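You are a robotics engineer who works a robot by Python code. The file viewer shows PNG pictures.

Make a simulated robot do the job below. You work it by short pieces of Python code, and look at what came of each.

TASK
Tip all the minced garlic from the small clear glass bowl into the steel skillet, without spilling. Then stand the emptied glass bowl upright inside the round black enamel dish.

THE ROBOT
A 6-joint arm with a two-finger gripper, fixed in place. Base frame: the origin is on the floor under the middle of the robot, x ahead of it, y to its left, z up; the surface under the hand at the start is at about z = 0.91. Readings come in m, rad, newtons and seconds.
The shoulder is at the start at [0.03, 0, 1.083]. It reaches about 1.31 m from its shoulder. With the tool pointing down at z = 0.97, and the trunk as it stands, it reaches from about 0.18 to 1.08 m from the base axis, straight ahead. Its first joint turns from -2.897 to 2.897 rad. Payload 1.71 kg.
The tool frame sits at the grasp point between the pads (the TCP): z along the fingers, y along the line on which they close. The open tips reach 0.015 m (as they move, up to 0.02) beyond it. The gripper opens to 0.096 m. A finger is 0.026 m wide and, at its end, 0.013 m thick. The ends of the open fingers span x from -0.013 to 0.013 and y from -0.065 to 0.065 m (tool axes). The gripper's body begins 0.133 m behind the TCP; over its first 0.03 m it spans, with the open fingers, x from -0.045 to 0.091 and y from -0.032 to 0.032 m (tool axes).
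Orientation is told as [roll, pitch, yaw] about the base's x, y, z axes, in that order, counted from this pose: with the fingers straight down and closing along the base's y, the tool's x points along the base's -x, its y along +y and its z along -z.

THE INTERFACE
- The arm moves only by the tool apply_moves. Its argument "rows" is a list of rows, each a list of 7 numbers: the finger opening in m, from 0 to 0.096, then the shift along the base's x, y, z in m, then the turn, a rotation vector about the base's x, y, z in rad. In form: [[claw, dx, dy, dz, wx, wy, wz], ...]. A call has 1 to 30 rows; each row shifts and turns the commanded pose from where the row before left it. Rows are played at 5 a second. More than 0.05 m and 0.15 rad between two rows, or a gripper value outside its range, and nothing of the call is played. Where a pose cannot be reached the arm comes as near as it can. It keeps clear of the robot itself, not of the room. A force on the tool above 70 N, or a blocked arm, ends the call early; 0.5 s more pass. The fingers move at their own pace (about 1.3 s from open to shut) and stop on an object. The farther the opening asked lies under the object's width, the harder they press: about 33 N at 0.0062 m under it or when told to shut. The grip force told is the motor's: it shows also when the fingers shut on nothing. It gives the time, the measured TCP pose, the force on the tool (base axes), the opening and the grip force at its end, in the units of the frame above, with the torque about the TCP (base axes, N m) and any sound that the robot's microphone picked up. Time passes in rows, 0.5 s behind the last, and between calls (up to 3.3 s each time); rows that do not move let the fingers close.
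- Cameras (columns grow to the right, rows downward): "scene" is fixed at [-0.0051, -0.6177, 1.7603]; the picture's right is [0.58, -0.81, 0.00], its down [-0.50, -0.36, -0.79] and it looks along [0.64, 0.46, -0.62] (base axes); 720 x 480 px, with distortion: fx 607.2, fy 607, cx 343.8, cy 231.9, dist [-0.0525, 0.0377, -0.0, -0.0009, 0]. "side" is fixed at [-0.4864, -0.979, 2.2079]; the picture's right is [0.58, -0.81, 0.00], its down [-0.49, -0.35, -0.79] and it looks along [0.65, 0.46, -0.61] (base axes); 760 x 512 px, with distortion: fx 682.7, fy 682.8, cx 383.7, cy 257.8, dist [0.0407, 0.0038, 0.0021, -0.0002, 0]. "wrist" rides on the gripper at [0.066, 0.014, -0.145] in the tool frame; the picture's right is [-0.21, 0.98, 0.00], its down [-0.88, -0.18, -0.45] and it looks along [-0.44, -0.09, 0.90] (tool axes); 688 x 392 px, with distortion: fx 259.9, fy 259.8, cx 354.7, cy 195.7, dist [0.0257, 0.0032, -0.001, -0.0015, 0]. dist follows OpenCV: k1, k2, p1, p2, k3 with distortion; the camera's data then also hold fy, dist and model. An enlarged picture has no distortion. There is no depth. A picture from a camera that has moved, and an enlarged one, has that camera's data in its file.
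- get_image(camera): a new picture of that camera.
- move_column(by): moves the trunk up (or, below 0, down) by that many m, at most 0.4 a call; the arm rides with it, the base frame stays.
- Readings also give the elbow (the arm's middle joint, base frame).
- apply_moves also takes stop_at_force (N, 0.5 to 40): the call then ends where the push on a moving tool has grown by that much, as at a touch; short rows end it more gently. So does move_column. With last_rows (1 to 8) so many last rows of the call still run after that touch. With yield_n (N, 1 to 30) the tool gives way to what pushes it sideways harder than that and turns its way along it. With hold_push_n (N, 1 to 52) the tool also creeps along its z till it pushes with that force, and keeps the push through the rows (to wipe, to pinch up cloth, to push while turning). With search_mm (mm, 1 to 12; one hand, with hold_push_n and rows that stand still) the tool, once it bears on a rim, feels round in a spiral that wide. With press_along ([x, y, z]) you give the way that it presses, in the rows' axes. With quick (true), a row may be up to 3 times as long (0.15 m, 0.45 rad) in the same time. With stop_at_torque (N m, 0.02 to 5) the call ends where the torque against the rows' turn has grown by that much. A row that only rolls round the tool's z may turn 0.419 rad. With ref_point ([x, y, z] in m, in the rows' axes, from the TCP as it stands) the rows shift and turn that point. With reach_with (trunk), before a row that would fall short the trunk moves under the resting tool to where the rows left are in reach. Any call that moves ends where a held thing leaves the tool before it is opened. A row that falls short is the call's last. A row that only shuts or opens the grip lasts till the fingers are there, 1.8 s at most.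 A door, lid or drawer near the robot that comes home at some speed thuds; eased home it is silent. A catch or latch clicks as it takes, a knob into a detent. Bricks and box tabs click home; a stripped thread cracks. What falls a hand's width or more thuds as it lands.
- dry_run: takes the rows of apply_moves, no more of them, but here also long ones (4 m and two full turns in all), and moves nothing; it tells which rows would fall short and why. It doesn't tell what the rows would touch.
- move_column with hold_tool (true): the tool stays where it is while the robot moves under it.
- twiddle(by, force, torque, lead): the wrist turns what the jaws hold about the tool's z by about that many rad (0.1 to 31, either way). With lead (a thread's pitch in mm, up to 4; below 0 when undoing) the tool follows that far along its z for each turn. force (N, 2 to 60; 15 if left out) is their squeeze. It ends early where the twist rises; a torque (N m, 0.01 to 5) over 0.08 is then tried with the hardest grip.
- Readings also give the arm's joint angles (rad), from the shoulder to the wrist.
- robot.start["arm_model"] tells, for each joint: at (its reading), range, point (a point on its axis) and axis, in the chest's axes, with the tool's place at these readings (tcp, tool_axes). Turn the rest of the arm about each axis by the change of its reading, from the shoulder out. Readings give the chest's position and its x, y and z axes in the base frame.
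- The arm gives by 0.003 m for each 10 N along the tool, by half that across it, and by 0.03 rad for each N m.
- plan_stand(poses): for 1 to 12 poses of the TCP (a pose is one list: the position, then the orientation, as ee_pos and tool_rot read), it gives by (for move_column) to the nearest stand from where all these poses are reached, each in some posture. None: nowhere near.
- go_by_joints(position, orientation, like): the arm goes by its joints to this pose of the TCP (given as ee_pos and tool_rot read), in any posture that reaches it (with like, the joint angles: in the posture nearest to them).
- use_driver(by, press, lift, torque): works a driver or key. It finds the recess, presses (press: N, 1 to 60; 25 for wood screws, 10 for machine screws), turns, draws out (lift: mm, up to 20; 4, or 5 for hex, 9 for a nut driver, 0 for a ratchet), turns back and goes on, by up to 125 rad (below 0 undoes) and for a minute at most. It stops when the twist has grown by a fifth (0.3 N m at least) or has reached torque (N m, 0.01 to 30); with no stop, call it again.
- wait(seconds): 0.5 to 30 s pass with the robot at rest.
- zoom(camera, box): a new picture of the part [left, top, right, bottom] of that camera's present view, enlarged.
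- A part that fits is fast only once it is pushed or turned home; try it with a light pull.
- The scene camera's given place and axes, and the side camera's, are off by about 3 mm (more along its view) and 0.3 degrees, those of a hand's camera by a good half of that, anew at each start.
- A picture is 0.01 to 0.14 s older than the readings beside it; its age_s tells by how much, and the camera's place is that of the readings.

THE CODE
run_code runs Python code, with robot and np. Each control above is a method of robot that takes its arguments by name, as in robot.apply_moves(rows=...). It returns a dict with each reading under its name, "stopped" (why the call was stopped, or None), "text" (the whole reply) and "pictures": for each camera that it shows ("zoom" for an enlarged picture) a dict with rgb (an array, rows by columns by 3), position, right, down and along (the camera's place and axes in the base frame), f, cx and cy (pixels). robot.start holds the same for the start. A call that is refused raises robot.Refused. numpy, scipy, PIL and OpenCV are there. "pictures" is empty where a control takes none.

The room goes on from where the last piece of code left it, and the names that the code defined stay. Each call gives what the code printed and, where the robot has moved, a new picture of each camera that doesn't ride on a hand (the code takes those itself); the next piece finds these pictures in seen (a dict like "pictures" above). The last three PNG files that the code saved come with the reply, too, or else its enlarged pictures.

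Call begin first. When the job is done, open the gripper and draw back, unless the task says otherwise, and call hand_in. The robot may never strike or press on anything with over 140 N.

Request:
begin()

```text
The code runs in /workdir/runs/start0.
clock: 0.0
ee_pos: [0.5065, 0.3138, 1.341]
tool_rot: [0.0, 0.002, 0.0]
force: [0.3, -0.2, 0.4]
torque: [-0.04, -0.01, 0.02]
opening: 0.0961
gripper_force: 0.1
joint angles: [-0.607, -0.021, 0.0, 1.531, -0.007, 1.559, 0.607]
elbow: [0.0196, -0.0039, 1.5802]
trunk travel left (down, up): [-0.25, 0.14]
chest position: [0.0178, -0.0001, 1.083]
chest axes: [[0.9999, -0.0002, -0.0156], [0.0002, 1.0, -0.0001], [0.0156, 0.0001, 0.9999]]
at 0 s; pictures: scene, side
```

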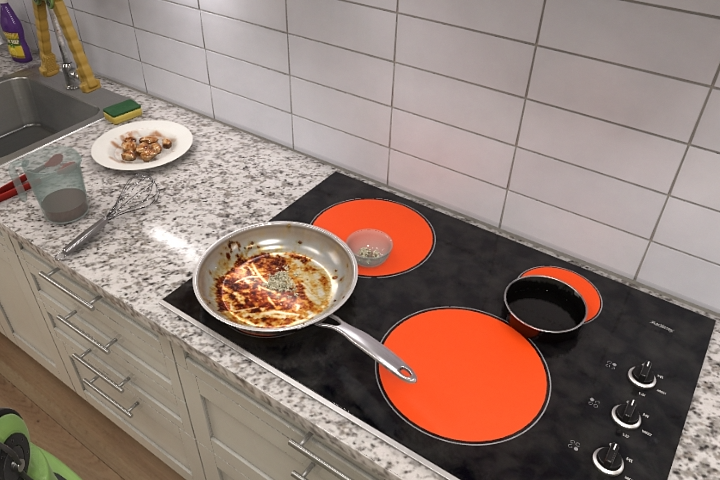

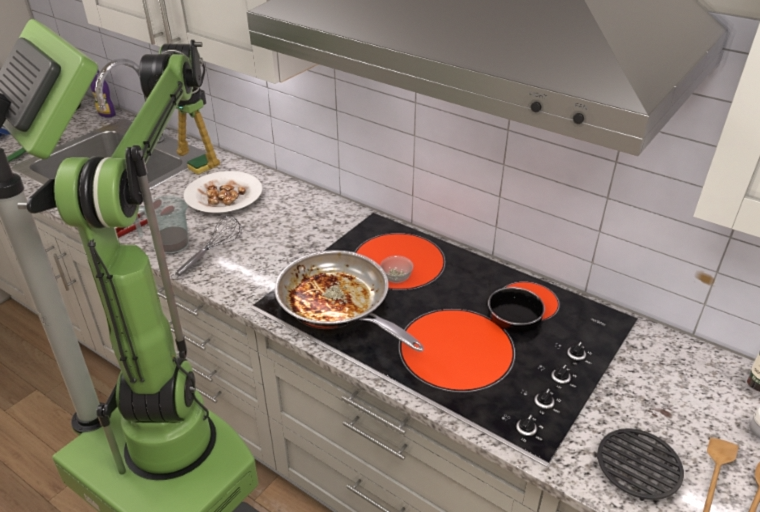

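```python
from PIL import Image
print(robot.start.keys())
print(robot.start['arm_model'])
for k,v in robot.start['pictures'].items():
    print(k,{a:b for a,b in v.items() if a!='rgb'})
z=robot.zoom(camera='scene',box=[325,205,415,285])
print(z['text']); print({a:b for a,b in z['pictures']['zoom'].items() if a!='rgb'})
Image.fromarray(z['pictures']['zoom']['rgb']).save('a.png')
z2=robot.zoom(camera='scene',box=[480,250,620,350])
Image.fromarray(z2['pictures']['zoom']['rgb']).save('b.png')
w=robot.get_image(camera='wrist')
print({a:b for a,b in w['pictures']['wrist'].items() if a!='rgb'})
Image.fromarray(w['pictures']['wrist']['rgb']).save('c.png')
```

```text
dict_keys(['stopped', 'text', 'clock', 'ee_pos', 'tool_rot', 'force', 'torque', 'opening', 'gripper_force', 'joint angles', 'elbow', 'trunk travel left (down, up)', 'chest position', 'chest axes', 'pictures', 'arm_model'])
{'at': [-0.60668, -0.02007, 0.0, 1.5303, -0.0075, 1.55823, 0.60668], 'range': [[-2.86234, 2.86234], [-0.90757, 1.46608], [0.0, 0.0], [0.48869, 2.9147], [-2.86234, 2.86234], [-2.00713, 2.00713], [-3.00197, 3.00197]], 'point': [[0.0159, 0.0, -0.1774], [0.0131, -0.0001, 0.0006], [0.0083, -0.0018, 0.1503], [-0.0029, -0.0058, 0.4995], [0.375, 0.2567, 0.5241], [0.4571, 0.3137, 0.5254], [0.4591, 0.3137, 0.4604]], 'axis': [[0.0156, 0.0001, -0.9999], [0.0, 0.0, 0.0], [0.0, 0.0, 0.0], [0.0, 0.0, 0.0], [0.8215, 0.5701, 0.0128], [-0.5699, 0.8216, -0.0163], [0.0302, 0.0011, -0.9996]], 'slides': [False, False, False, False, False, False, False], 'tcp': [0.4647, 0.3139, 0.2735], 'tool_axes': [[-0.9996, 0.0, -0.0302], [0.0, 1.0, 0.0011], [0.0302, 0.0011, -0.9996]]}
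scene {'position': array([-0.0051, -0.6177,  1.7603]), 'right': array([ 0.5817, -0.8134,  0.    ]), 'down': array([-0.5016, -0.3587, -0.7872]), 'along': array([ 0.6403,  0.458 , -0.6167]), 'f': 607.2, 'cx': 343.8, 'cy': 231.9, 'fy': 607.0, 'dist': array([-0.0525,  0.0377, -0.    , -0.0009,  0.    ]), 'model': 'radial', 'age_s': 0.117}
wrist {'position': array([0.4407, 0.3287, 1.4865]), 'right': array([2.070e-01, 9.783e-01, 1.000e-04]), 'down': array([ 0.8763, -0.1855,  0.4446]), 'along': array([ 0.435 , -0.092 , -0.8957]), 'f': 259.9, 'cx': 354.7, 'cy': 195.7, 'fy': 259.8, 'dist': array([ 0.0257,  0.0032, -0.001 , -0.0015,  0.    ]), 'model': 'radial', 'age_s': 0.124}
side {'position': array([-0.4864, -0.979 ,  2.2079]), 'right': array([ 0.5816, -0.8135,  0.    ]), 'down': array([-0.4943, -0.3535, -0.7942]), 'along': array([ 0.646 ,  0.4619, -0.6077]), 'f': 682.7, 'cx': 383.7, 'cy': 257.8, 'fy': 682.8, 'dist': array([ 0.0407,  0.0038,  0.0021, -0.0002,  0.    ]), 'model': 'radial', 'age_s': 0.116}
6.02 times; it has an f, cx and cy of its own
{'position': array([-0.0051, -0.6177,  1.7603]), 'right': array([ 0.5817, -0.8134,  0.    ]), 'down': array([-0.5016, -0.3587, -0.7872]), 'along': array([ 0.6403,  0.458 , -0.6167]), 'f': 3656.0, 'cx': 201.9, 'cy': 162.0, 'age_s': 0.117}
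{'position': array([0.4407, 0.3287, 1.4865]), 'right': array([2.070e-01, 9.783e-01, 1.000e-04]), 'down': array([ 0.8763, -0.1855,  0.4446]), 'along': array([ 0.435 , -0.092 , -0.8957]), 'f': 259.9, 'cx': 354.7, 'cy': 195.7, 'fy': 259.8, 'dist': array([ 0.0257,  0.0032, -0.001 , -0.0015,  0.    ]), 'model': 'radial', 'age_s': 0.124}
at 0 s; pictures: a.png, b.png, c.png
```

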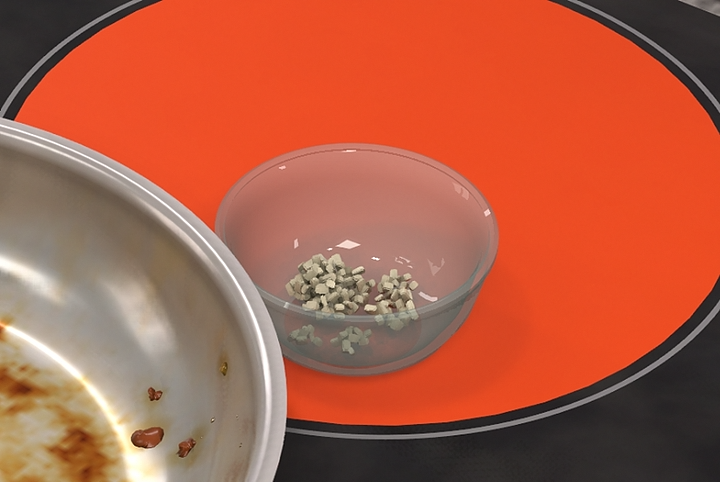

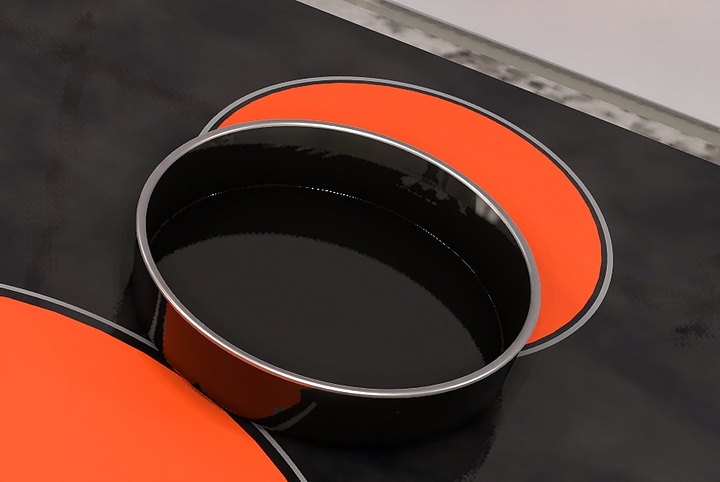

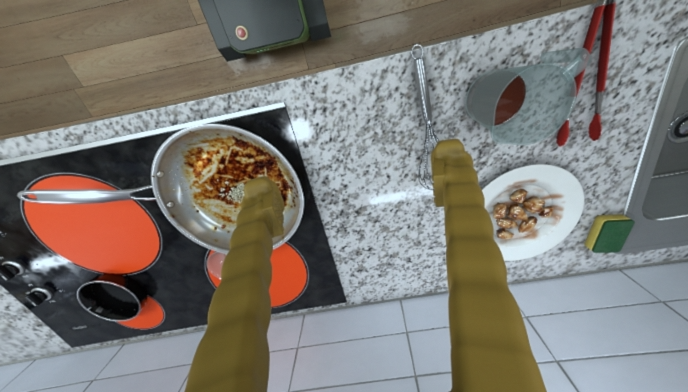

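```python
import cv2
from scipy.spatial.transform import Rotation as Rot
from scipy.optimize import least_squares
np.set_printoptions(precision=4,suppress=True,linewidth=150)
def ray(c,u,v):
    if 'dist' in c and c.get('dist') is not None:
        K=np.array([[c['f'],0,c['cx']],[0,c.get('fy',c['f']),c['cy']],[0,0,1.]])
        p=cv2.undistortPoints(np.array([[[u,v]]],float),K,np.array(c['dist'],float))[0,0]
    else:
        p=[(u-c['cx'])/c['f'],(v-c['cy'])/c['f']]
    d=p[0]*np.array(c['right'])+p[1]*np.array(c['down'])+np.array(c['along'])
    return np.array(c['position']),d/np.linalg.norm(d)
def onz(c,u,v,z):
    o,d=ray(c,u,v); return o+d*(z-o[2])/d[2]
def proj(c,P):
    P=np.atleast_2d(P)-np.array(c['position'])
    X=np.stack([P@c['right'],P@c['down'],P@c['along']],1)
    x=X[:,0]/X[:,2];y=X[:,1]/X[:,2]
    if 'dist' in c and c.get('dist') is not None:
        k1,k2,p1,p2,k3=c['dist'];r2=x*x+y*y;k=1+k1*r2+k2*r2**2+k3*r2**3
        x,y=x*k+2*p1*x*y+p2*(r2+2*x*x),y*k+p1*(r2+2*y*y)+2*p2*x*y
    return np.stack([c['f']*x+c['cx'],c.get('fy',c['f'])*y+c['cy']],1)
def tri(rs):
    A=np.zeros((3,3));b=np.zeros(3)
    for o,d in rs:
        M=np.eye(3)-np.outer(d,d);A+=M;b+=M@o
    return np.linalg.solve(A,b)
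def zoom(cam,box,name=None):
    z=robot.zoom(camera=cam,box=box)['pictures']['zoom']
    if name: Image.fromarray(z['rgb']).save(name)
    return z
zb=z['pictures']['zoom']; zd=z2['pictures']['zoom']
zs=zoom('scene',[180,205,430,395],'a.png')
zb2=zoom('side',[360,240,440,300],'b.png')
zs2=zoom('side',[265,230,435,365],'c.png')
print(onz(zb,357,232,0.955),onz(zb,215,230,0.955),onz(zb,498,232,0.955))
print(onz(zd,338,257,0.96))
```

```text
[ 0.8303 -0.0866  0.955 ] [ 0.8024 -0.0457  0.955 ] [ 0.8589 -0.1266  0.955 ]
[ 0.8689 -0.4569  0.96  ]
at 0 s; pictures: a.png, b.png, c.png
```

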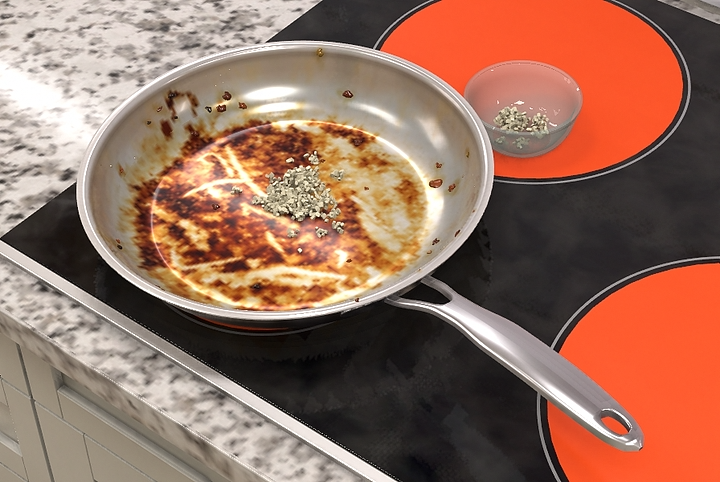

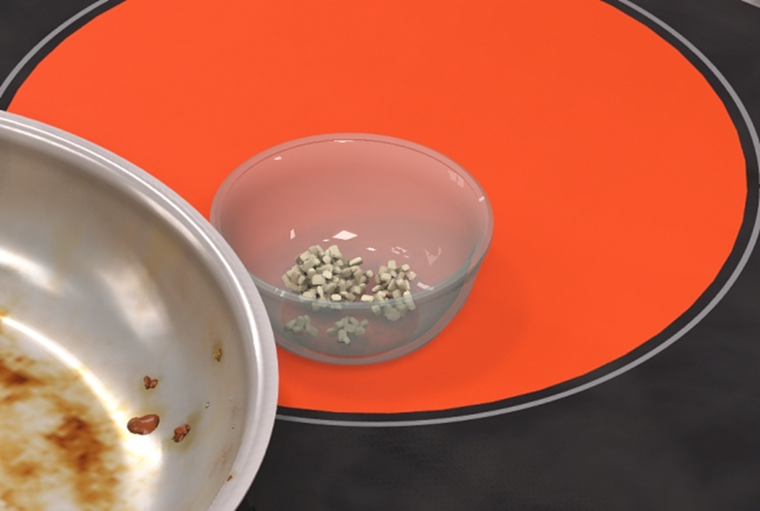

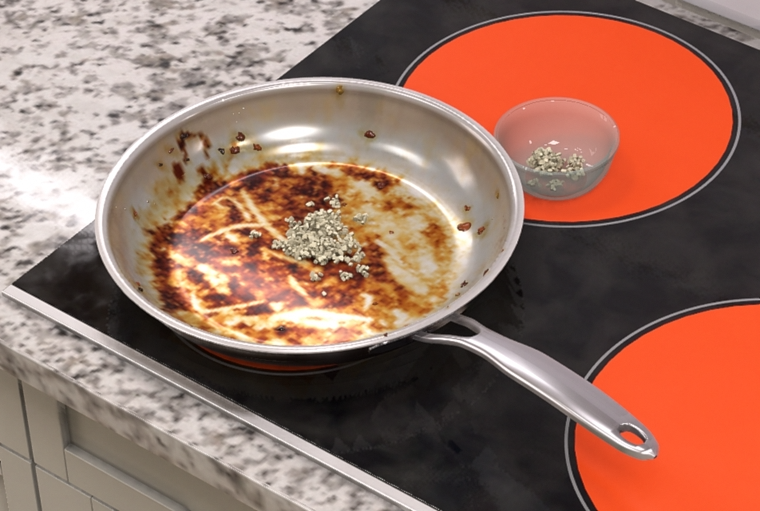

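```python
S=robot.start['pictures']['scene'];D=robot.start['pictures']['side'];W0=w['pictures']['wrist']
for n,p in dict(wall=(600,271),wall2=(300,152),hobFL=(161,302),hobBL=(337,171),hobBR=(715,319)).items(): print(n,onz(S,*p,0.915))
print('FL',tri([ray(S,161,302),ray(W0,285,103)]),'BL',tri([ray(S,337,171),ray(W0,346,303)]),'BR',tri([ray(S,715,319),ray(W0,72,347)]))
print('FR',onz(D,548,464,0.92),onz(D,637,318,0.92))
for y in (0.1,0.15,0.2,0.25):
    o,d=ray(D,250,45);print('hoodL',o+d*(y-o[1])/d[1])
for y in (-0.7,-0.75,-0.8):
    o,d=ray(D,638,153);print('hoodR',o+d*(y-o[1])/d[1])
for x in (0.5,0.6,0.7):
    o,d=ray(D,250,45);a=o+d*(x-o[0])/d[0]
    o,d=ray(D,638,153);print(a,o+d*(x-o[0])/d[0])
```

```text
wall [ 1.0777 -0.5061  0.915 ]
wall2 [1.0897 0.3117 0.915 ]
hobFL [0.4799 0.173  0.915 ]
hobBL [1.0705 0.1733 0.915 ]
hobBR [ 1.0682 -0.7334  0.915 ]
FL [0.479  0.1729 0.9153] BL [1.0662 0.1694 0.9198] BR [ 1.0617 -0.7327  0.9202]
FR [ 0.4837 -0.7328  0.92  ] [ 1.0683 -0.7298  0.92  ]
hoodL [0.5273 0.1    1.6745]
hoodL [0.5743 0.15   1.6498]
hoodL [0.6213 0.2    1.6251]
hoodL [0.6683 0.25   1.6004]
hoodR [ 0.7314 -0.7     1.576 ]
hoodR [ 0.5131 -0.75    1.6892]
hoodR [ 0.2949 -0.8     1.8025]
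[0.5    0.0709 1.6889] [ 0.5   -0.753  1.696]
[0.6    0.1773 1.6363] [ 0.6    -0.7301  1.6441]
[0.7    0.2838 1.5837] [ 0.7    -0.7072  1.5922]
at 0 s; pictures: none, as the robot has not moved
```

```python
R0=np.diag([-1.,1,-1])
def Rtool(rpy): return Rot.from_euler('xyz',rpy).as_matrix()@R0
def rpy_of(R): return Rot.from_matrix(R@R0.T).as_euler('xyz')
cmd={'p':np.array(robot.start['ee_pos'],float),'R':Rtool([0,0,0]),'g':0.096}
last={}
def show(r):
    print({k:(np.round(r[k],4).tolist() if not isinstance(r[k],(str,type(None))) else r[k]) for k in ['stopped','clock','ee_pos','tool_rot','force','torque','opening','gripper_force','joint angles','elbow'] if k in r})
    for l in r['text'].split('\n'):
        if any(s in l.lower() for s in ['sound','short','heard','thud','note']): print('  >',l)
def rows_to(p=None,R=None,g=None,step=0.03,astep=0.1,n=None,ease=False):
    p=cmd['p'] if p is None else np.array(p,float);R=cmd['R'] if R is None else R;g=cmd['g'] if g is None else g
    d=p-cmd['p'];wv=Rot.from_matrix(R@cmd['R'].T).as_rotvec()
    if n is None: n=int(max(1,np.ceil(np.linalg.norm(d)/step),np.ceil(np.linalg.norm(wv)/astep)))
    if ease:
        n=int(np.ceil(n*1.5))+1
        s=np.diff((1-np.cos(np.linspace(0,np.pi,n+1)))/2)
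    else: s=np.ones(n)/n
    return [[float(g),*map(float,d*k),*map(float,wv*k)] for k in s],p,R,g
def go(p=None,R=None,g=None,step=0.03,astep=0.1,n=None,ease=False,quiet=False,**kw):
    rows,p,R,g=rows_to(p,R,g,step,astep,n,ease)
    for i in range(0,len(rows),30):
        r=robot.apply_moves(rows=rows[i:i+30],**kw)
        if r['stopped']: break
    last['r']=r
    if r['stopped']:
        cmd.update(p=np.array(r['ee_pos'],float),R=Rtool(r['tool_rot']),g=g)
    else: cmd.update(p=p,R=R,g=g)
    if not quiet or r['stopped']: show(r)
    return r
def wrist(name=None,scale=2):
    c=robot.get_image(camera='wrist')['pictures']['wrist']
    if name: Image.fromarray(c['rgb']).resize((int(688*scale),int(392*scale)),Image.LANCZOS).save(name)
    return c
r=go([0.55,0.2,1.16],ease=True)
r=go([0.74,-0.09,1.12],ease=True)
print(r['text'])
W1=wrist('a.png')
```

```text
{'stopped': None, 'clock': 3.6, 'ee_pos': [0.5473, 0.2003, 1.1607], 'tool_rot': [0.0, 0.002, 0.0], 'force': [0.4, 0.1, 0.2], 'torque': [0.0, -0.02, -0.05], 'opening': 0.0961, 'gripper_force': 0.0, 'joint angles': [-0.382, 0.007, 0.0, 1.927, -0.003, 1.559, 0.382], 'elbow': [0.0316, 0.0038, 1.5818]}
{'stopped': None, 'clock': 7.8, 'ee_pos': [0.7384, -0.0896, 1.12], 'tool_rot': [0.0, 0.002, 0.0], 'force': [-0.7, -0.4, 1.5], 'torque': [-0.03, -0.01, -0.03], 'opening': 0.0961, 'gripper_force': 0.0, 'joint angles': [0.131, 0.337, 0.0, 1.948, 0.003, 1.559, -0.129], 'elbow': [0.1918, -0.0237, 1.555]}
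clock: 7.8
ee_pos: [0.7384, -0.0896, 1.12]
tool_rot: [0.0, 0.002, 0.0]
force: [-0.7, -0.4, 1.5]
torque: [-0.03, -0.01, -0.03]
opening: 0.0961
gripper_force: 0.0
joint angles: [0.131, 0.337, 0.0, 1.948, 0.003, 1.559, -0.129]
elbow: [0.1918, -0.0237, 1.555]
joints allow a turn about the tool's z of: [3.142, -2.793]
trunk travel left (down, up): [-0.25, 0.14]
chest position: [0.018, -0.0001, 1.083]
chest axes: [[0.9999, 0.0, -0.0158], [0.0, 1.0, -0.0001], [0.0158, 0.0001, 0.9999]]
at 8 s; pictures: scene, side, a.png
```

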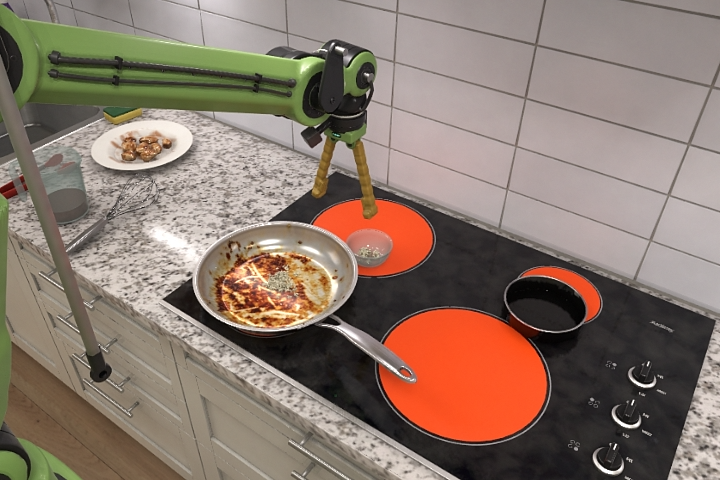

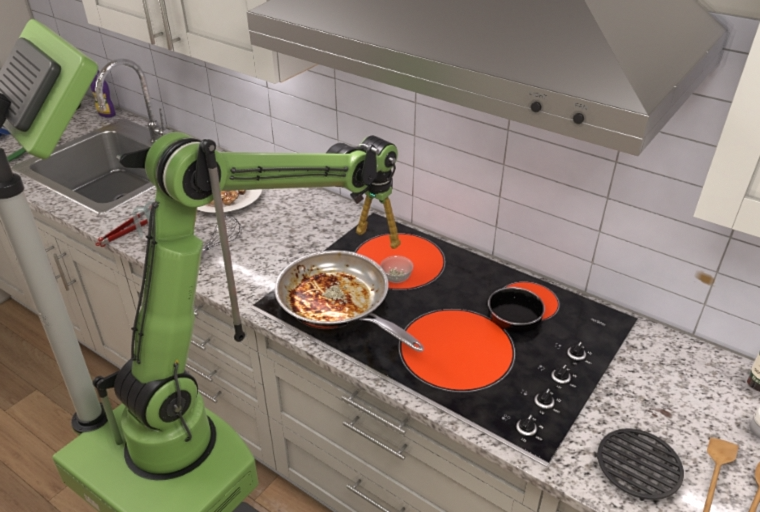

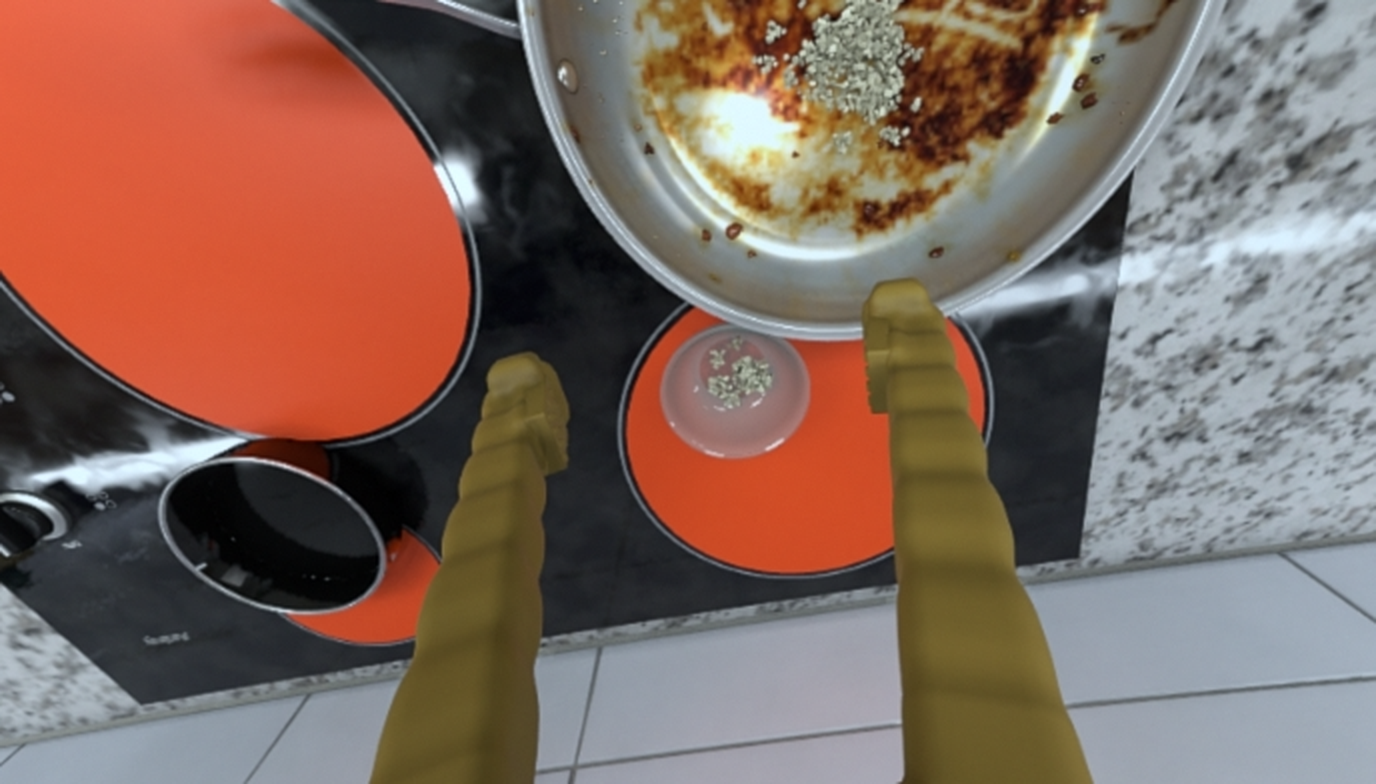

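```python
wb1=zoom('wrist',[310,150,425,240],'a.png')
wd1=zoom('wrist',[65,205,225,325],'b.png')
print(wb1['rgb'].shape,wd1['rgb'].shape,{k:v for k,v in wb1.items() if k!='rgb'})
```

```text
(389, 688, 3) (389, 688, 3) {'position': array([ 0.6742, -0.0752,  1.2652]), 'right': array([0.206 , 0.9785, 0.0013]), 'down': array([ 0.8777, -0.1854,  0.442 ]), 'along': array([ 0.4328, -0.0899, -0.897 ]), 'f': 1121.7, 'cx': 288.6, 'cy': 197.1, 'age_s': 0.098}
at 8 s; pictures: a.png, b.png
```

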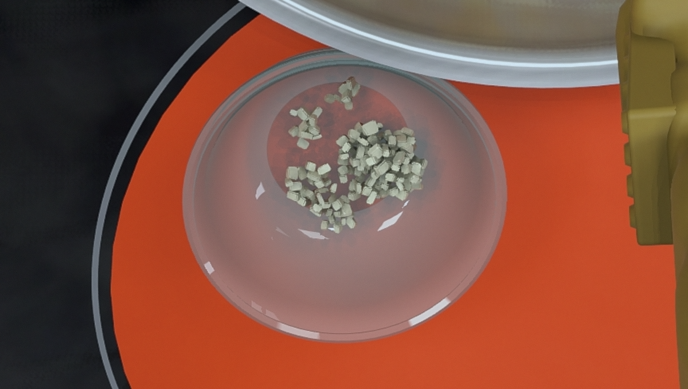

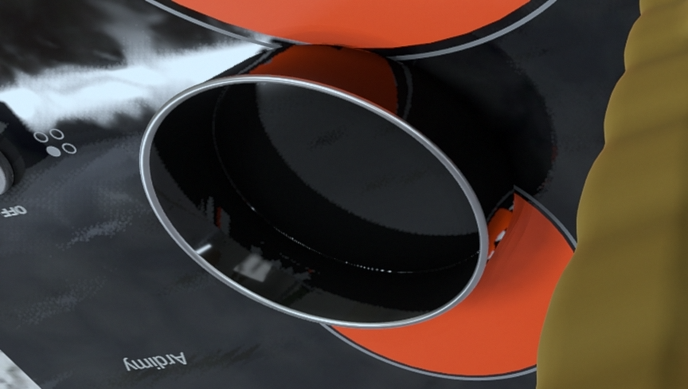

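```python
def fitc(obs,x0,zfix=None):
    def res(x):
        out=[]
        z=x[2] if zfix is None else zfix
        for c,pts in obs:
            for u,v in pts:
                P=onz(c,u,v,z);out.append(np.hypot(P[0]-x[0],P[1]-x[1])-x[3])
        return out
    s=least_squares(res,x0);return s.x,np.abs(s.fun).max()
bowl_obs=[(zb,[(215,225),(498,232),(352,143),(270,161),(440,162),(480,196),(232,190),(370,322),(300,313),(450,302),(485,270)]),
 (wb1,[(182,200),(507,195),(345,343),(215,108),(260,67),(310,50),(480,115),(215,285),(280,331),(420,324),(480,270)])]
print('bowl',fitc(bowl_obs,[0.83,-0.08,0.955,0.045]))
print('bowl side',fitc([(zb2,[(210,218),(493,222),(350,133),(270,150),(435,152),(370,311)]),bowl_obs[1]],[0.83,-0.08,0.955,0.045]))
dish_obs=[(zd,[(136,225),(541,298),(285,120),(400,397),(180,146),(440,160),(510,225),(500,368),(250,361),(170,302)]),
 (wd1,[(139,160),(488,245),(255,75),(370,328),(175,97),(360,97),(445,157),(465,297),(260,301),(175,237)])]
print('dish',fitc(dish_obs,[0.87,-0.45,0.96,0.07]))
sk_obs=[(zs,[(76,190),(494,170),(300,40),(270,319),(130,93),(200,54),(420,68),(470,112),(460,247),(390,295),(170,303),(100,254)]),
 (W1,[(519/2,10/2),(545/2,120/2),(610/2,232/2),(700/2,309/2),(820/2,340/2),(1000/2,294/2),(1120/2,187/2),(1200/2,66/2)]),
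 (W0,[(151,175),(215,124),(304,200),(175,134),(270,144),(180,229)])]
print('skillet',fitc(sk_obs,[0.62,-0.02,0.98,0.14]))
print('garlic in pan',tri([ray(zs,298,192),ray(W1,857/2,58/2)]))
print('garlic in bowl',tri([ray(zb,350,340),ray(wb1,305,127)]),tri([ray(zb,303,335),ray(wb1,345,93)]))
print('handle tip',tri([ray(zs,640,445),ray(W0,19,196)]))
print('burner', fitc([(zs,[(690,90),(378,45),(520,183),(640,157),(650,22)]),(W1,[(618/2,420/2),(780/2,577/2),(994/2,405/2),(660/2,533/2),(660/2,328/2)])],[0.9,-0.03,0.92,0.11]))
```

```text
bowl (array([ 0.8264, -0.0895,  0.9601,  0.0492]), np.float64(0.00206022468439377))
bowl side (array([ 0.8239, -0.0895,  0.9663,  0.0489]), np.float64(0.0011402395413052102))
dish (array([ 0.881 , -0.4536,  0.9528,  0.0769]), np.float64(0.003345885049172201))
skillet (array([0.64  , 0.0076, 0.9695, 0.1608]), np.float64(0.004851964393715047))
garlic in pan [0.6554 0.0123 0.9262]
garlic in bowl [ 0.8134 -0.0978  0.9237] [ 0.8048 -0.0831  0.9242]
handle tip [ 0.5387 -0.364   1.0077]
burner (array([ 0.8978, -0.0483,  0.919 ,  0.1428]), np.float64(0.004153743316958142))
at 8 s; pictures: none, as the robot has not moved
```

```python
def zoom_at(cam,P,half,name=None):
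    c=robot.get_image(camera=cam)['pictures'][cam]
    u,v=proj(c,P)[0]
    H,Wd=c['rgb'].shape[:2]
    hv=half*H/Wd
    box=[int(max(0,u-half)),int(max(0,v-hv)),int(min(Wd,u+half)),int(min(H,v+hv))]
    return zoom(cam,box,name)
B=np.array([0.826,-0.0895,0.95])
r=go([0.84,-0.10,1.04],ease=True)
wb2=zoom_at('wrist',B,105,'a.png')
r=go([0.80,-0.27,1.04],R=Rtool([0,0,0.0]),ease=True)
wb3=zoom_at('wrist',B,90,'b.png')
W3=wrist('c.png')
```

```text
{'stopped': None, 'clock': 9.9, 'ee_pos': [0.8388, -0.1007, 1.0399], 'tool_rot': [0.0, 0.003, 0.0], 'force': [-0.4, -0.2, -0.1], 'torque': [-0.01, -0.02, -0.05], 'opening': 0.0961, 'gripper_force': 0.1, 'joint angles': [0.127, 0.588, 0.0, 2.002, 0.003, 1.559, -0.127], 'elbow': [0.3057, -0.0342, 1.4966]}
{'stopped': None, 'clock': 12.4, 'ee_pos': [0.799, -0.2708, 1.0403], 'tool_rot': [0.0, 0.002, 0.0], 'force': [0.0, 0.0, -0.4], 'torque': [0.04, 0.0, 0.01], 'opening': 0.0961, 'gripper_force': 0.1, 'joint angles': [0.347, 0.59, 0.0, 2.004, 0.005, 1.559, -0.346], 'elbow': [0.2924, -0.0942, 1.497]}
at 12 s; pictures: scene, side, a.png, b.png, c.png
```

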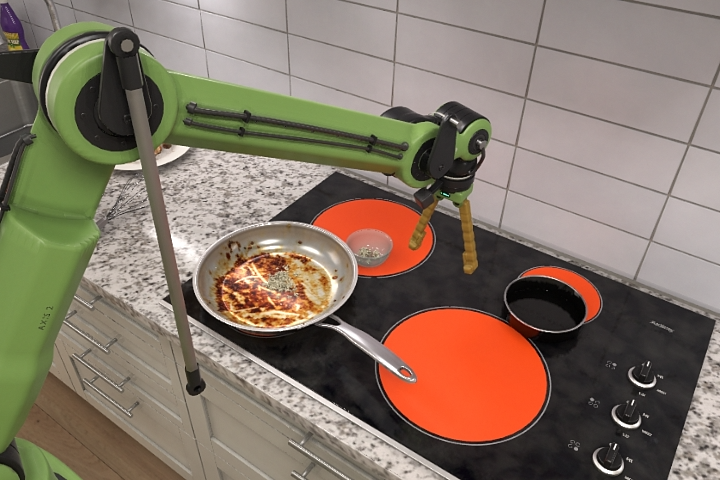

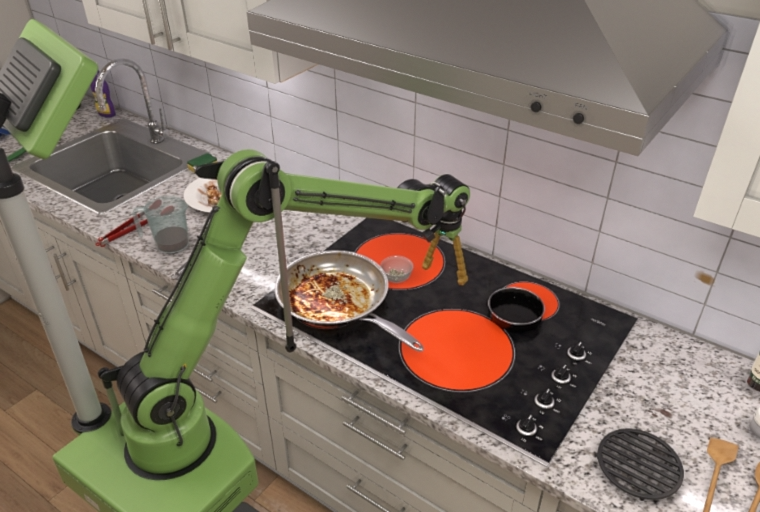

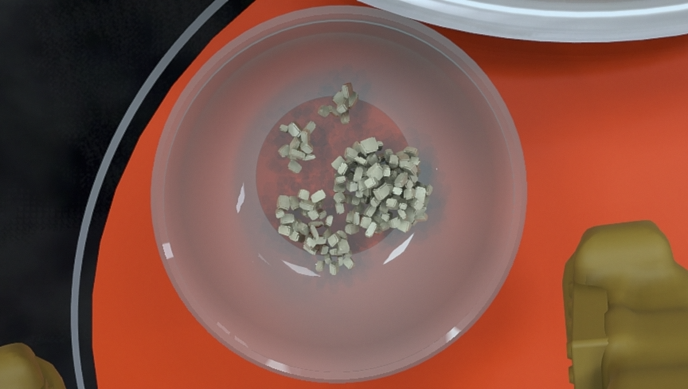

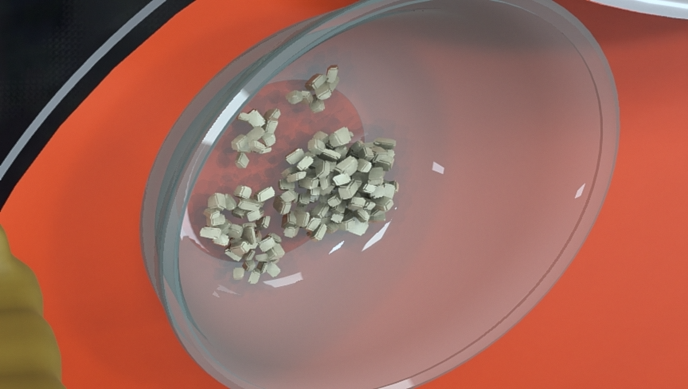

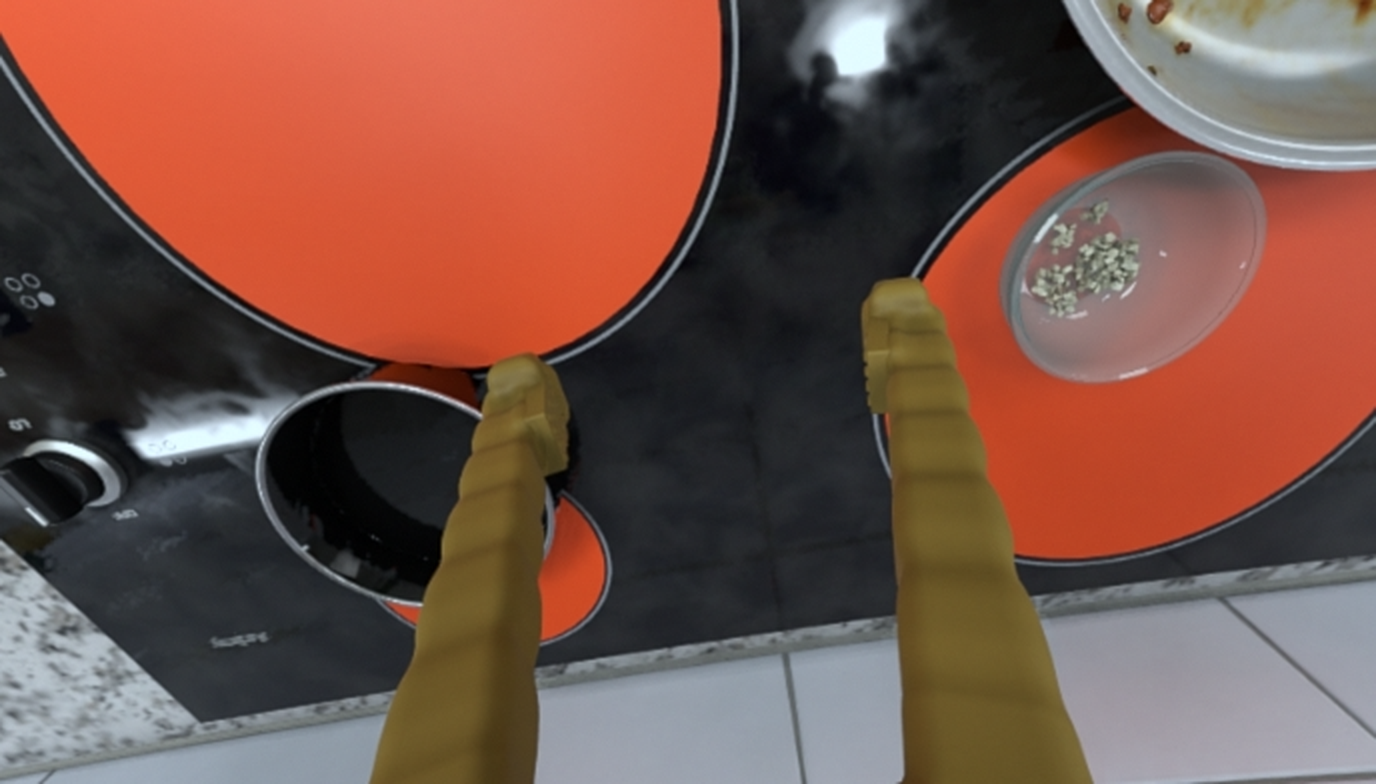

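```python
o2=(wb2,[(150,192),(527,190),(340,5),(340,383),(205,60),(473,60),(205,326),(472,324)])
o3=(wb3,[(620,118),(592,35),(590,222),(500,338),(420,385),(230,386),(170,320),(158,260),(190,155),(260,62),(330,15)])
print(fitc([o2,o3,bowl_obs[1]],[0.83,-0.08,0.955,0.045]))
print(fitc([o2,o3],[0.83,-0.08,0.955,0.045]))
print(fitc([o2,o3]+bowl_obs,[0.83,-0.08,0.955,0.045]))
print('garlic',tri([ray(wb2,345,102),ray(wb3,318,90),ray(wb1,345,93)]),tri([ray(wb2,296,145),ray(wb3,256,135),ray(wb1,305,127)]))
xb=fitc([o2,o3,bowl_obs[1]],[0.83,-0.08,0.955,0.045])[0]
xs=fitc([bowl_obs[0]],[0.83,-0.08,0.955,0.045],zfix=xb[2])[0];print(xs)
sil=[(498,235),(494,258),(484,280),(474,303),(460,328),(440,350),(410,367),(370,376),(330,374),(295,362)]
for zz in np.arange(xb[2],0.915,-0.004):
    print(round(zz,4),round(min(np.hypot(*(onz(zb,u,v,zz)-xs[:3])[:2]) for u,v in sil),4))
o3d=(W3,[(255/2,470/2),(290/2,405/2),(370/2,380/2),(460/2,402/2),(300/2,557/2),(400/2,603/2),(555/2,520/2)])
print(fitc([dish_obs[1],o3d],[0.87,-0.45,0.96,0.07]),fitc(dish_obs+[o3d],[0.87,-0.45,0.96,0.07]))
def draw(c,circles,name,scale=1,pts=()):
    im=cv2.resize(c['rgb'].copy(),None,fx=scale,fy=scale,interpolation=cv2.INTER_CUBIC)
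    t=np.linspace(0,2*np.pi,90)
    for x in circles:
        if len(x)==4: P=np.stack([x[0]+x[3]*np.cos(t),x[1]+x[3]*np.sin(t),x[2]+0*t],1)
        else: P=x
        for u,v in proj(c,P): cv2.circle(im,(int(round((u+.5)*scale-.5)),int(round((v+.5)*scale-.5))),1,(0,255,0),-1)
    for P in pts:
        u,v=proj(c,P)[0];cv2.circle(im,(int(u*scale),int(v*scale)),3,(0,255,255),-1)
    Image.fromarray(im).save(name)
draw(zb,[xb],'a.png',1.5);draw(wb3,[xb],'b.png',1.5)
```

```text
(array([ 0.8269, -0.0906,  0.9615,  0.0493]), np.float64(0.0013939391923016367))
(array([ 0.8268, -0.0915,  0.9629,  0.049 ]), np.float64(0.0008059648933482627))
(array([ 0.8267, -0.09  ,  0.9605,  0.0493]), np.float64(0.00294258928006684))
garlic [ 0.8054 -0.084   0.9254] [ 0.8136 -0.0996  0.9273]
[ 0.8242 -0.0901  0.9562  0.0487]
0.9615 0.049
0.9575 0.0484
0.9535 0.0469
0.9495 0.0458
0.9455 0.0451
0.9415 0.0436
0.9375 0.0426
0.9335 0.0409
0.9295 0.039
0.9255 0.0351
0.9215 0.0311
0.9175 0.0267
(array([ 0.8852, -0.4587,  0.9491,  0.0785]), np.float64(0.0020369434501862765)) (array([ 0.8813, -0.454 ,  0.9531,  0.0771]), np.float64(0.004201350293968453))
at 12 s; pictures: a.png, b.png
```

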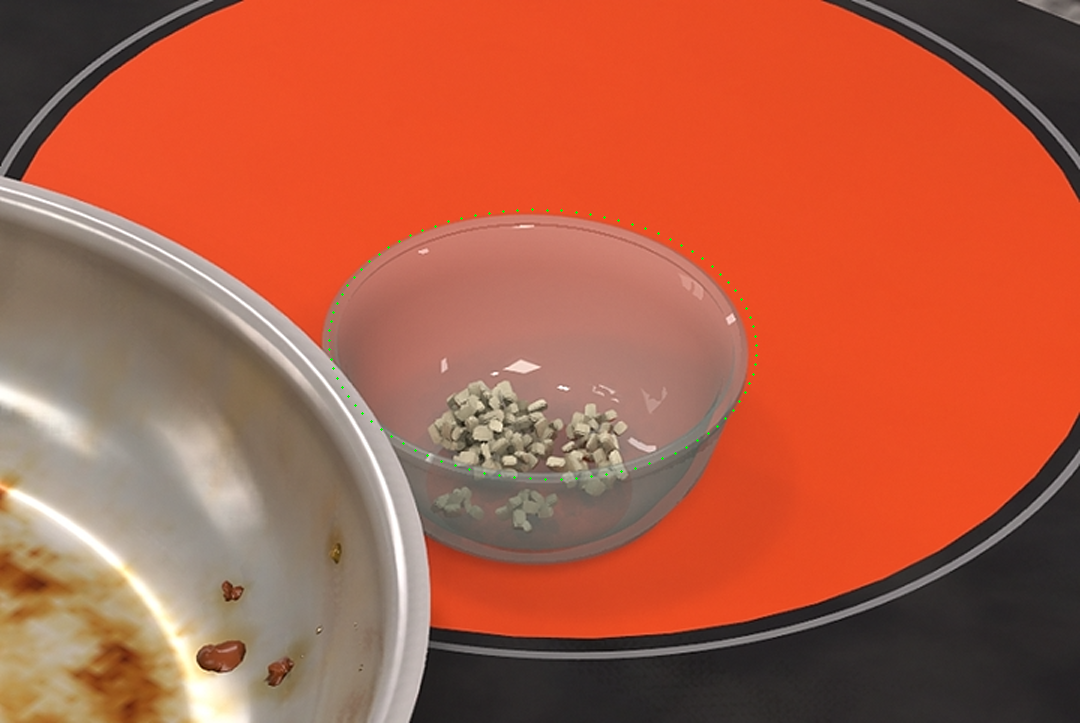

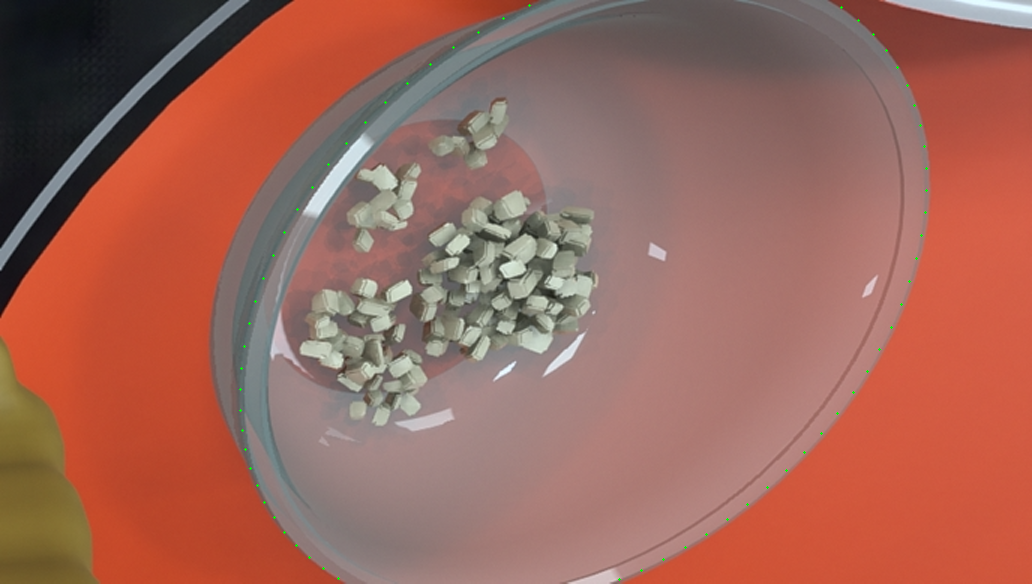

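```python
BC=np.array([0.827,-0.0905,0.962]); SK=np.array([0.640,0.008,0.97])
psi=0.5; lean=0.245
def Rg(tilt,psi=psi): return Rtool([lean-tilt,0,psi])
u=np.array([-np.sin(psi),np.cos(psi),0])   # pour direction
G=BC-u*0.045+[0,0,-0.004]
def dry(poses,g=0.026):
    p,R=cmd['p'],cmd['R'];rows=[]
    for q,Q in poses:
        rows.append([g,*map(float,np.array(q)-p),*map(float,Rot.from_matrix(Q@R.T).as_rotvec())]);p,R=np.array(q),Q
    print(robot.dry_run(rows=rows)['text'])
zt=Rg(0)[:,2]
dry([(G-0.06*zt,Rg(0)),(G,Rg(0)),(G+[0,0,0.1],Rg(0)),([0.66,-0.04,1.05],Rg(0)),([0.66,-0.03,1.06],Rg(0.8)),([0.65,0,1.08],Rg(1.6)),([0.64,0.01,1.11],Rg(2.0)),([0.64,0.02,1.14],Rg(2.4))])
dry([([0.9,-0.49,1.05],Rg(0)),([0.9,-0.49,0.96],Rg(0))])
print(G)
```

```text
every row is in reach
would fall short: row 1 (row 1: the arm is stretched; short by 0.01 m and 0.017 rad; another posture of the arm reaches the last pose; with reach_with the robot looks for a place from which the rows are in reach)
[ 0.8486 -0.13    0.958 ]
at 12 s; pictures: scene, side
```

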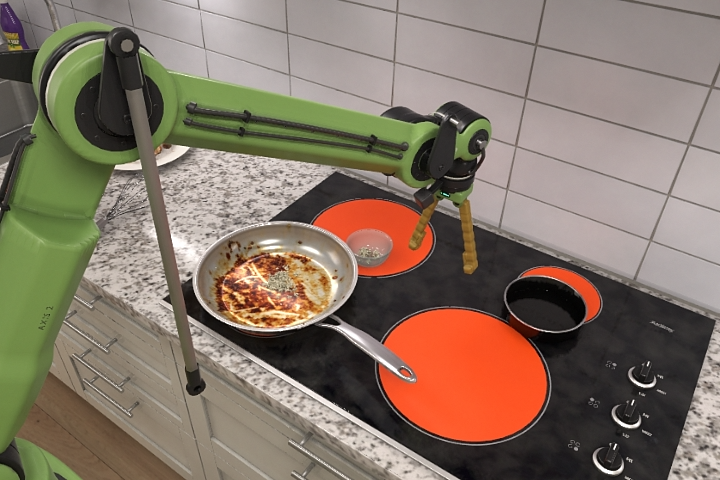

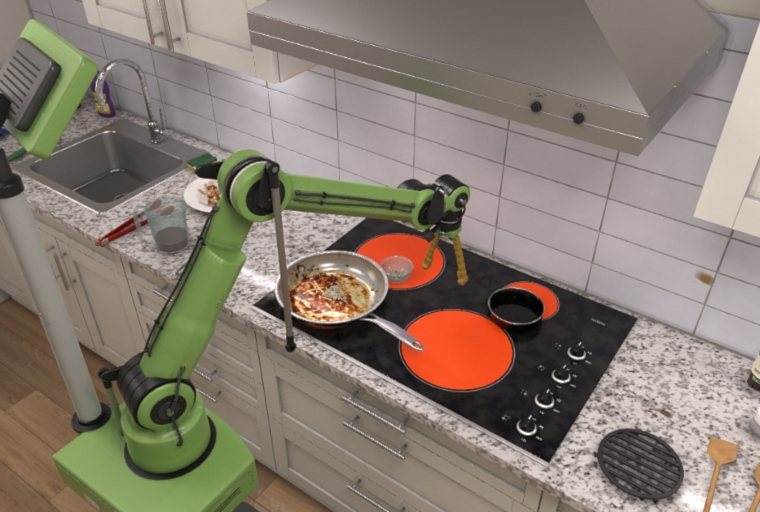

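```python
DC=np.array([0.883,-0.456,0.952])
for ps in (-0.3,-0.6,-1.0):
    uu=np.array([-np.sin(ps),np.cos(ps),0]);q=DC-0.045*uu
    dry([([q[0],q[1],1.05],Rg(0,ps)),([q[0],q[1],0.96],Rg(0,ps))])
r=go(G-0.09*zt,R=Rg(0),g=0.028,ease=True)
r=go(G-0.04*zt,ease=True,step=0.015)
W4=wrist('a.png')
zoom('scene',[320,180,440,290],'b.png')
```

```text
every row is in reach
every row is in reach
every row is in reach
{'stopped': None, 'clock': 14.9, 'ee_pos': [0.8563, -0.1495, 1.0451], 'tool_rot': [0.244, 0.004, 0.497], 'force': [-0.4, 0.1, -0.3], 'torque': [0.0, 0.03, 0.03], 'opening': 0.0283, 'gripper_force': 0.2, 'joint angles': [0.237, 0.716, 0.0, 1.915, 0.185, 1.721, -0.723], 'elbow': [0.3484, -0.0791, 1.4616]}
{'stopped': None, 'clock': 16.8, 'ee_pos': [0.8518, -0.1384, 0.9976], 'tool_rot': [0.247, 0.001, 0.495], 'force': [-0.3, -0.5, 0.1], 'torque': [-0.01, -0.02, -0.02], 'opening': 0.0283, 'gripper_force': 0.1, 'joint angles': [0.227, 0.738, 0.0, 2.011, 0.187, 1.719, -0.71], 'elbow': [0.3572, -0.0745, 1.4498]}
at 17 s; pictures: scene, side, a.png, b.png
```

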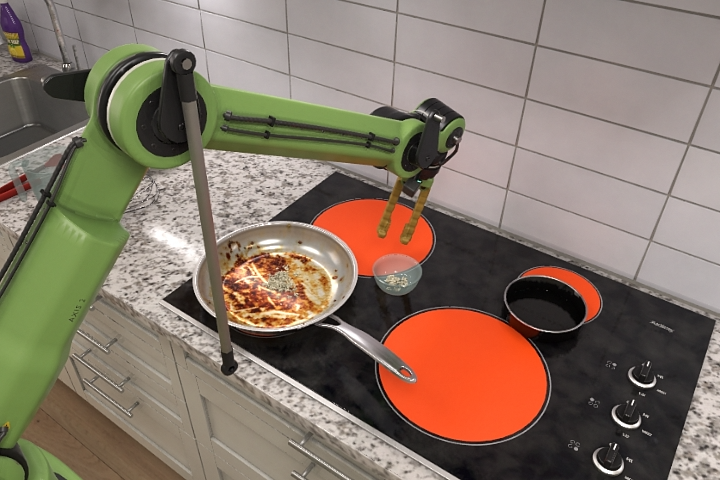

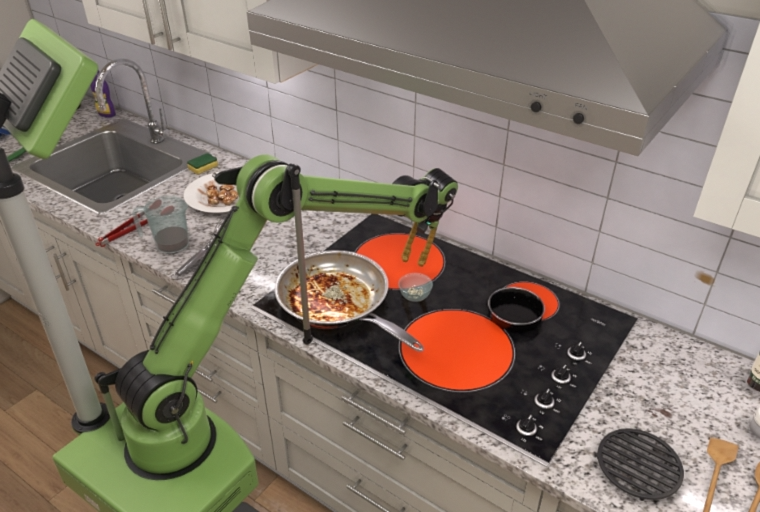

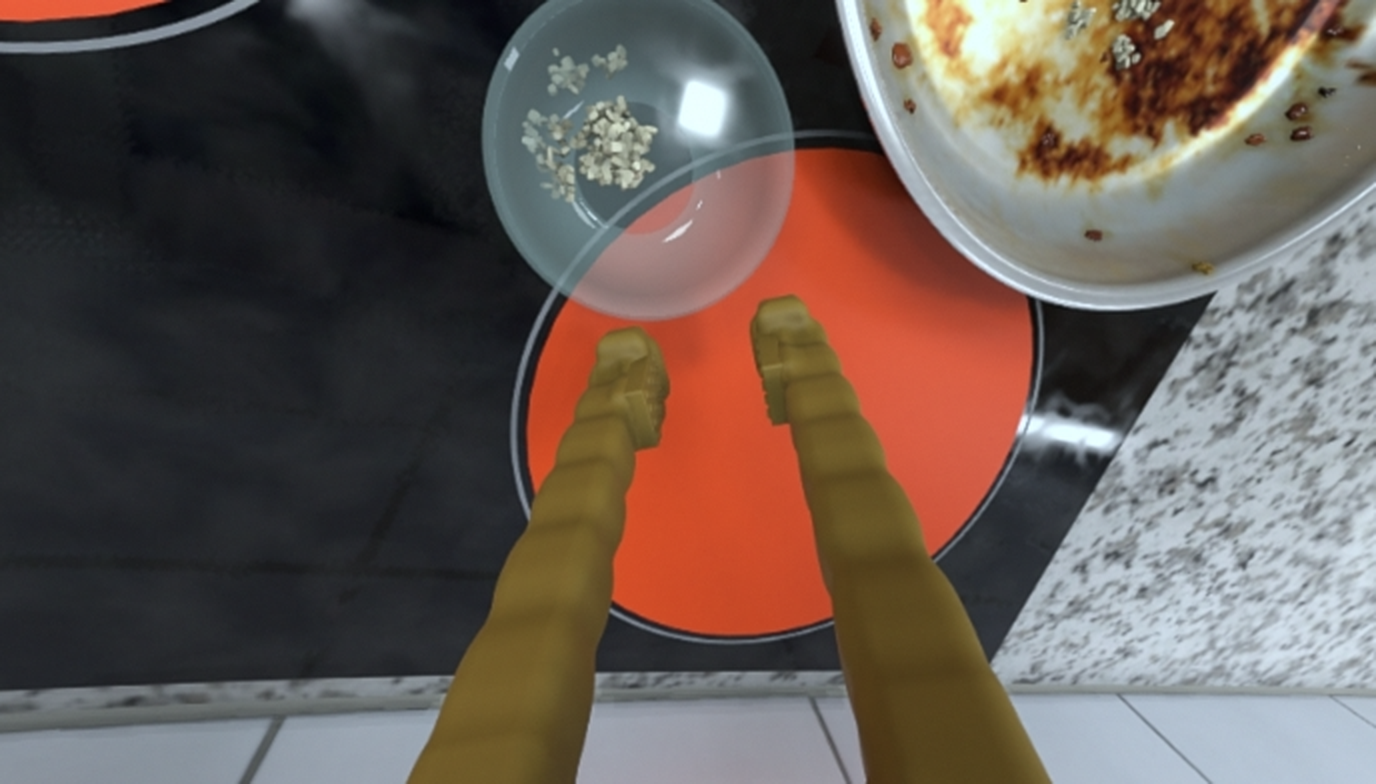

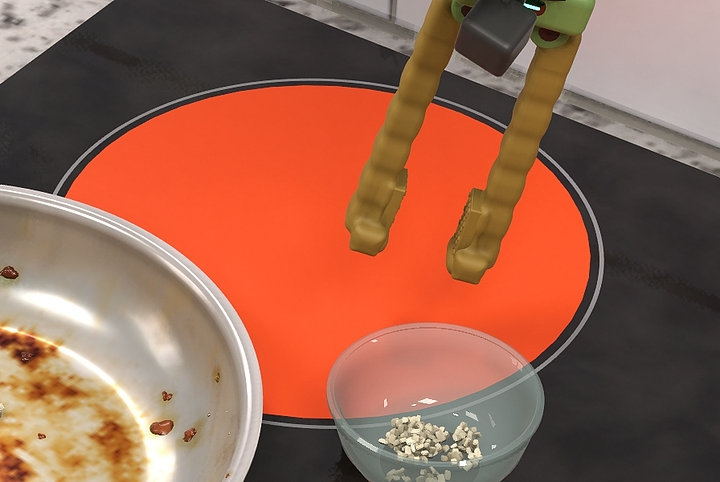

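```python
print(last['r']['text'])
wb4=zoom('wrist',[200,0,440,170],'a.png')
r=go(cmd['p']+[-0.03,-0.06,0.05],ease=True,step=0.02)
Bn=onz(seen['scene'],397,270,0.962);print(Bn)
wb5=zoom_at('wrist',Bn,115,'b.png')
zb5=zoom('scene',[340,235,460,315],'c.png')
```

```text
clock: 16.8
ee_pos: [0.8518, -0.1384, 0.9976]
tool_rot: [0.247, 0.001, 0.495]
force: [-0.3, -0.5, 0.1]
torque: [-0.01, -0.02, -0.02]
opening: 0.0283
gripper_force: 0.1
joint angles: [0.227, 0.738, 0.0, 2.011, 0.187, 1.719, -0.71]
elbow: [0.3572, -0.0745, 1.4498]
joints allow a turn about the tool's z of: [3.665, -2.269]
trunk travel left (down, up): [-0.25, 0.14]
chest position: [0.018, -0.0003, 1.083]
chest axes: [[0.9999, 0.0, -0.0158], [0.0, 1.0, 0.0001], [0.0158, -0.0001, 0.9999]]
{'stopped': None, 'clock': 19.5, 'ee_pos': [0.8207, -0.1984, 1.0482], 'tool_rot': [0.247, 0.001, 0.495], 'force': [0.3, -0.4, -0.2], 'torque': [-0.01, -0.03, -0.02], 'opening': 0.0283, 'gripper_force': 0.0, 'joint angles': [0.305, 0.67, 0.0, 1.944, 0.176, 1.733, -0.789], 'elbow': [0.3264, -0.0953, 1.4729]}
[ 0.7856 -0.1813  0.962 ]
at 19 s; pictures: scene, side, a.png, b.png, c.png
```

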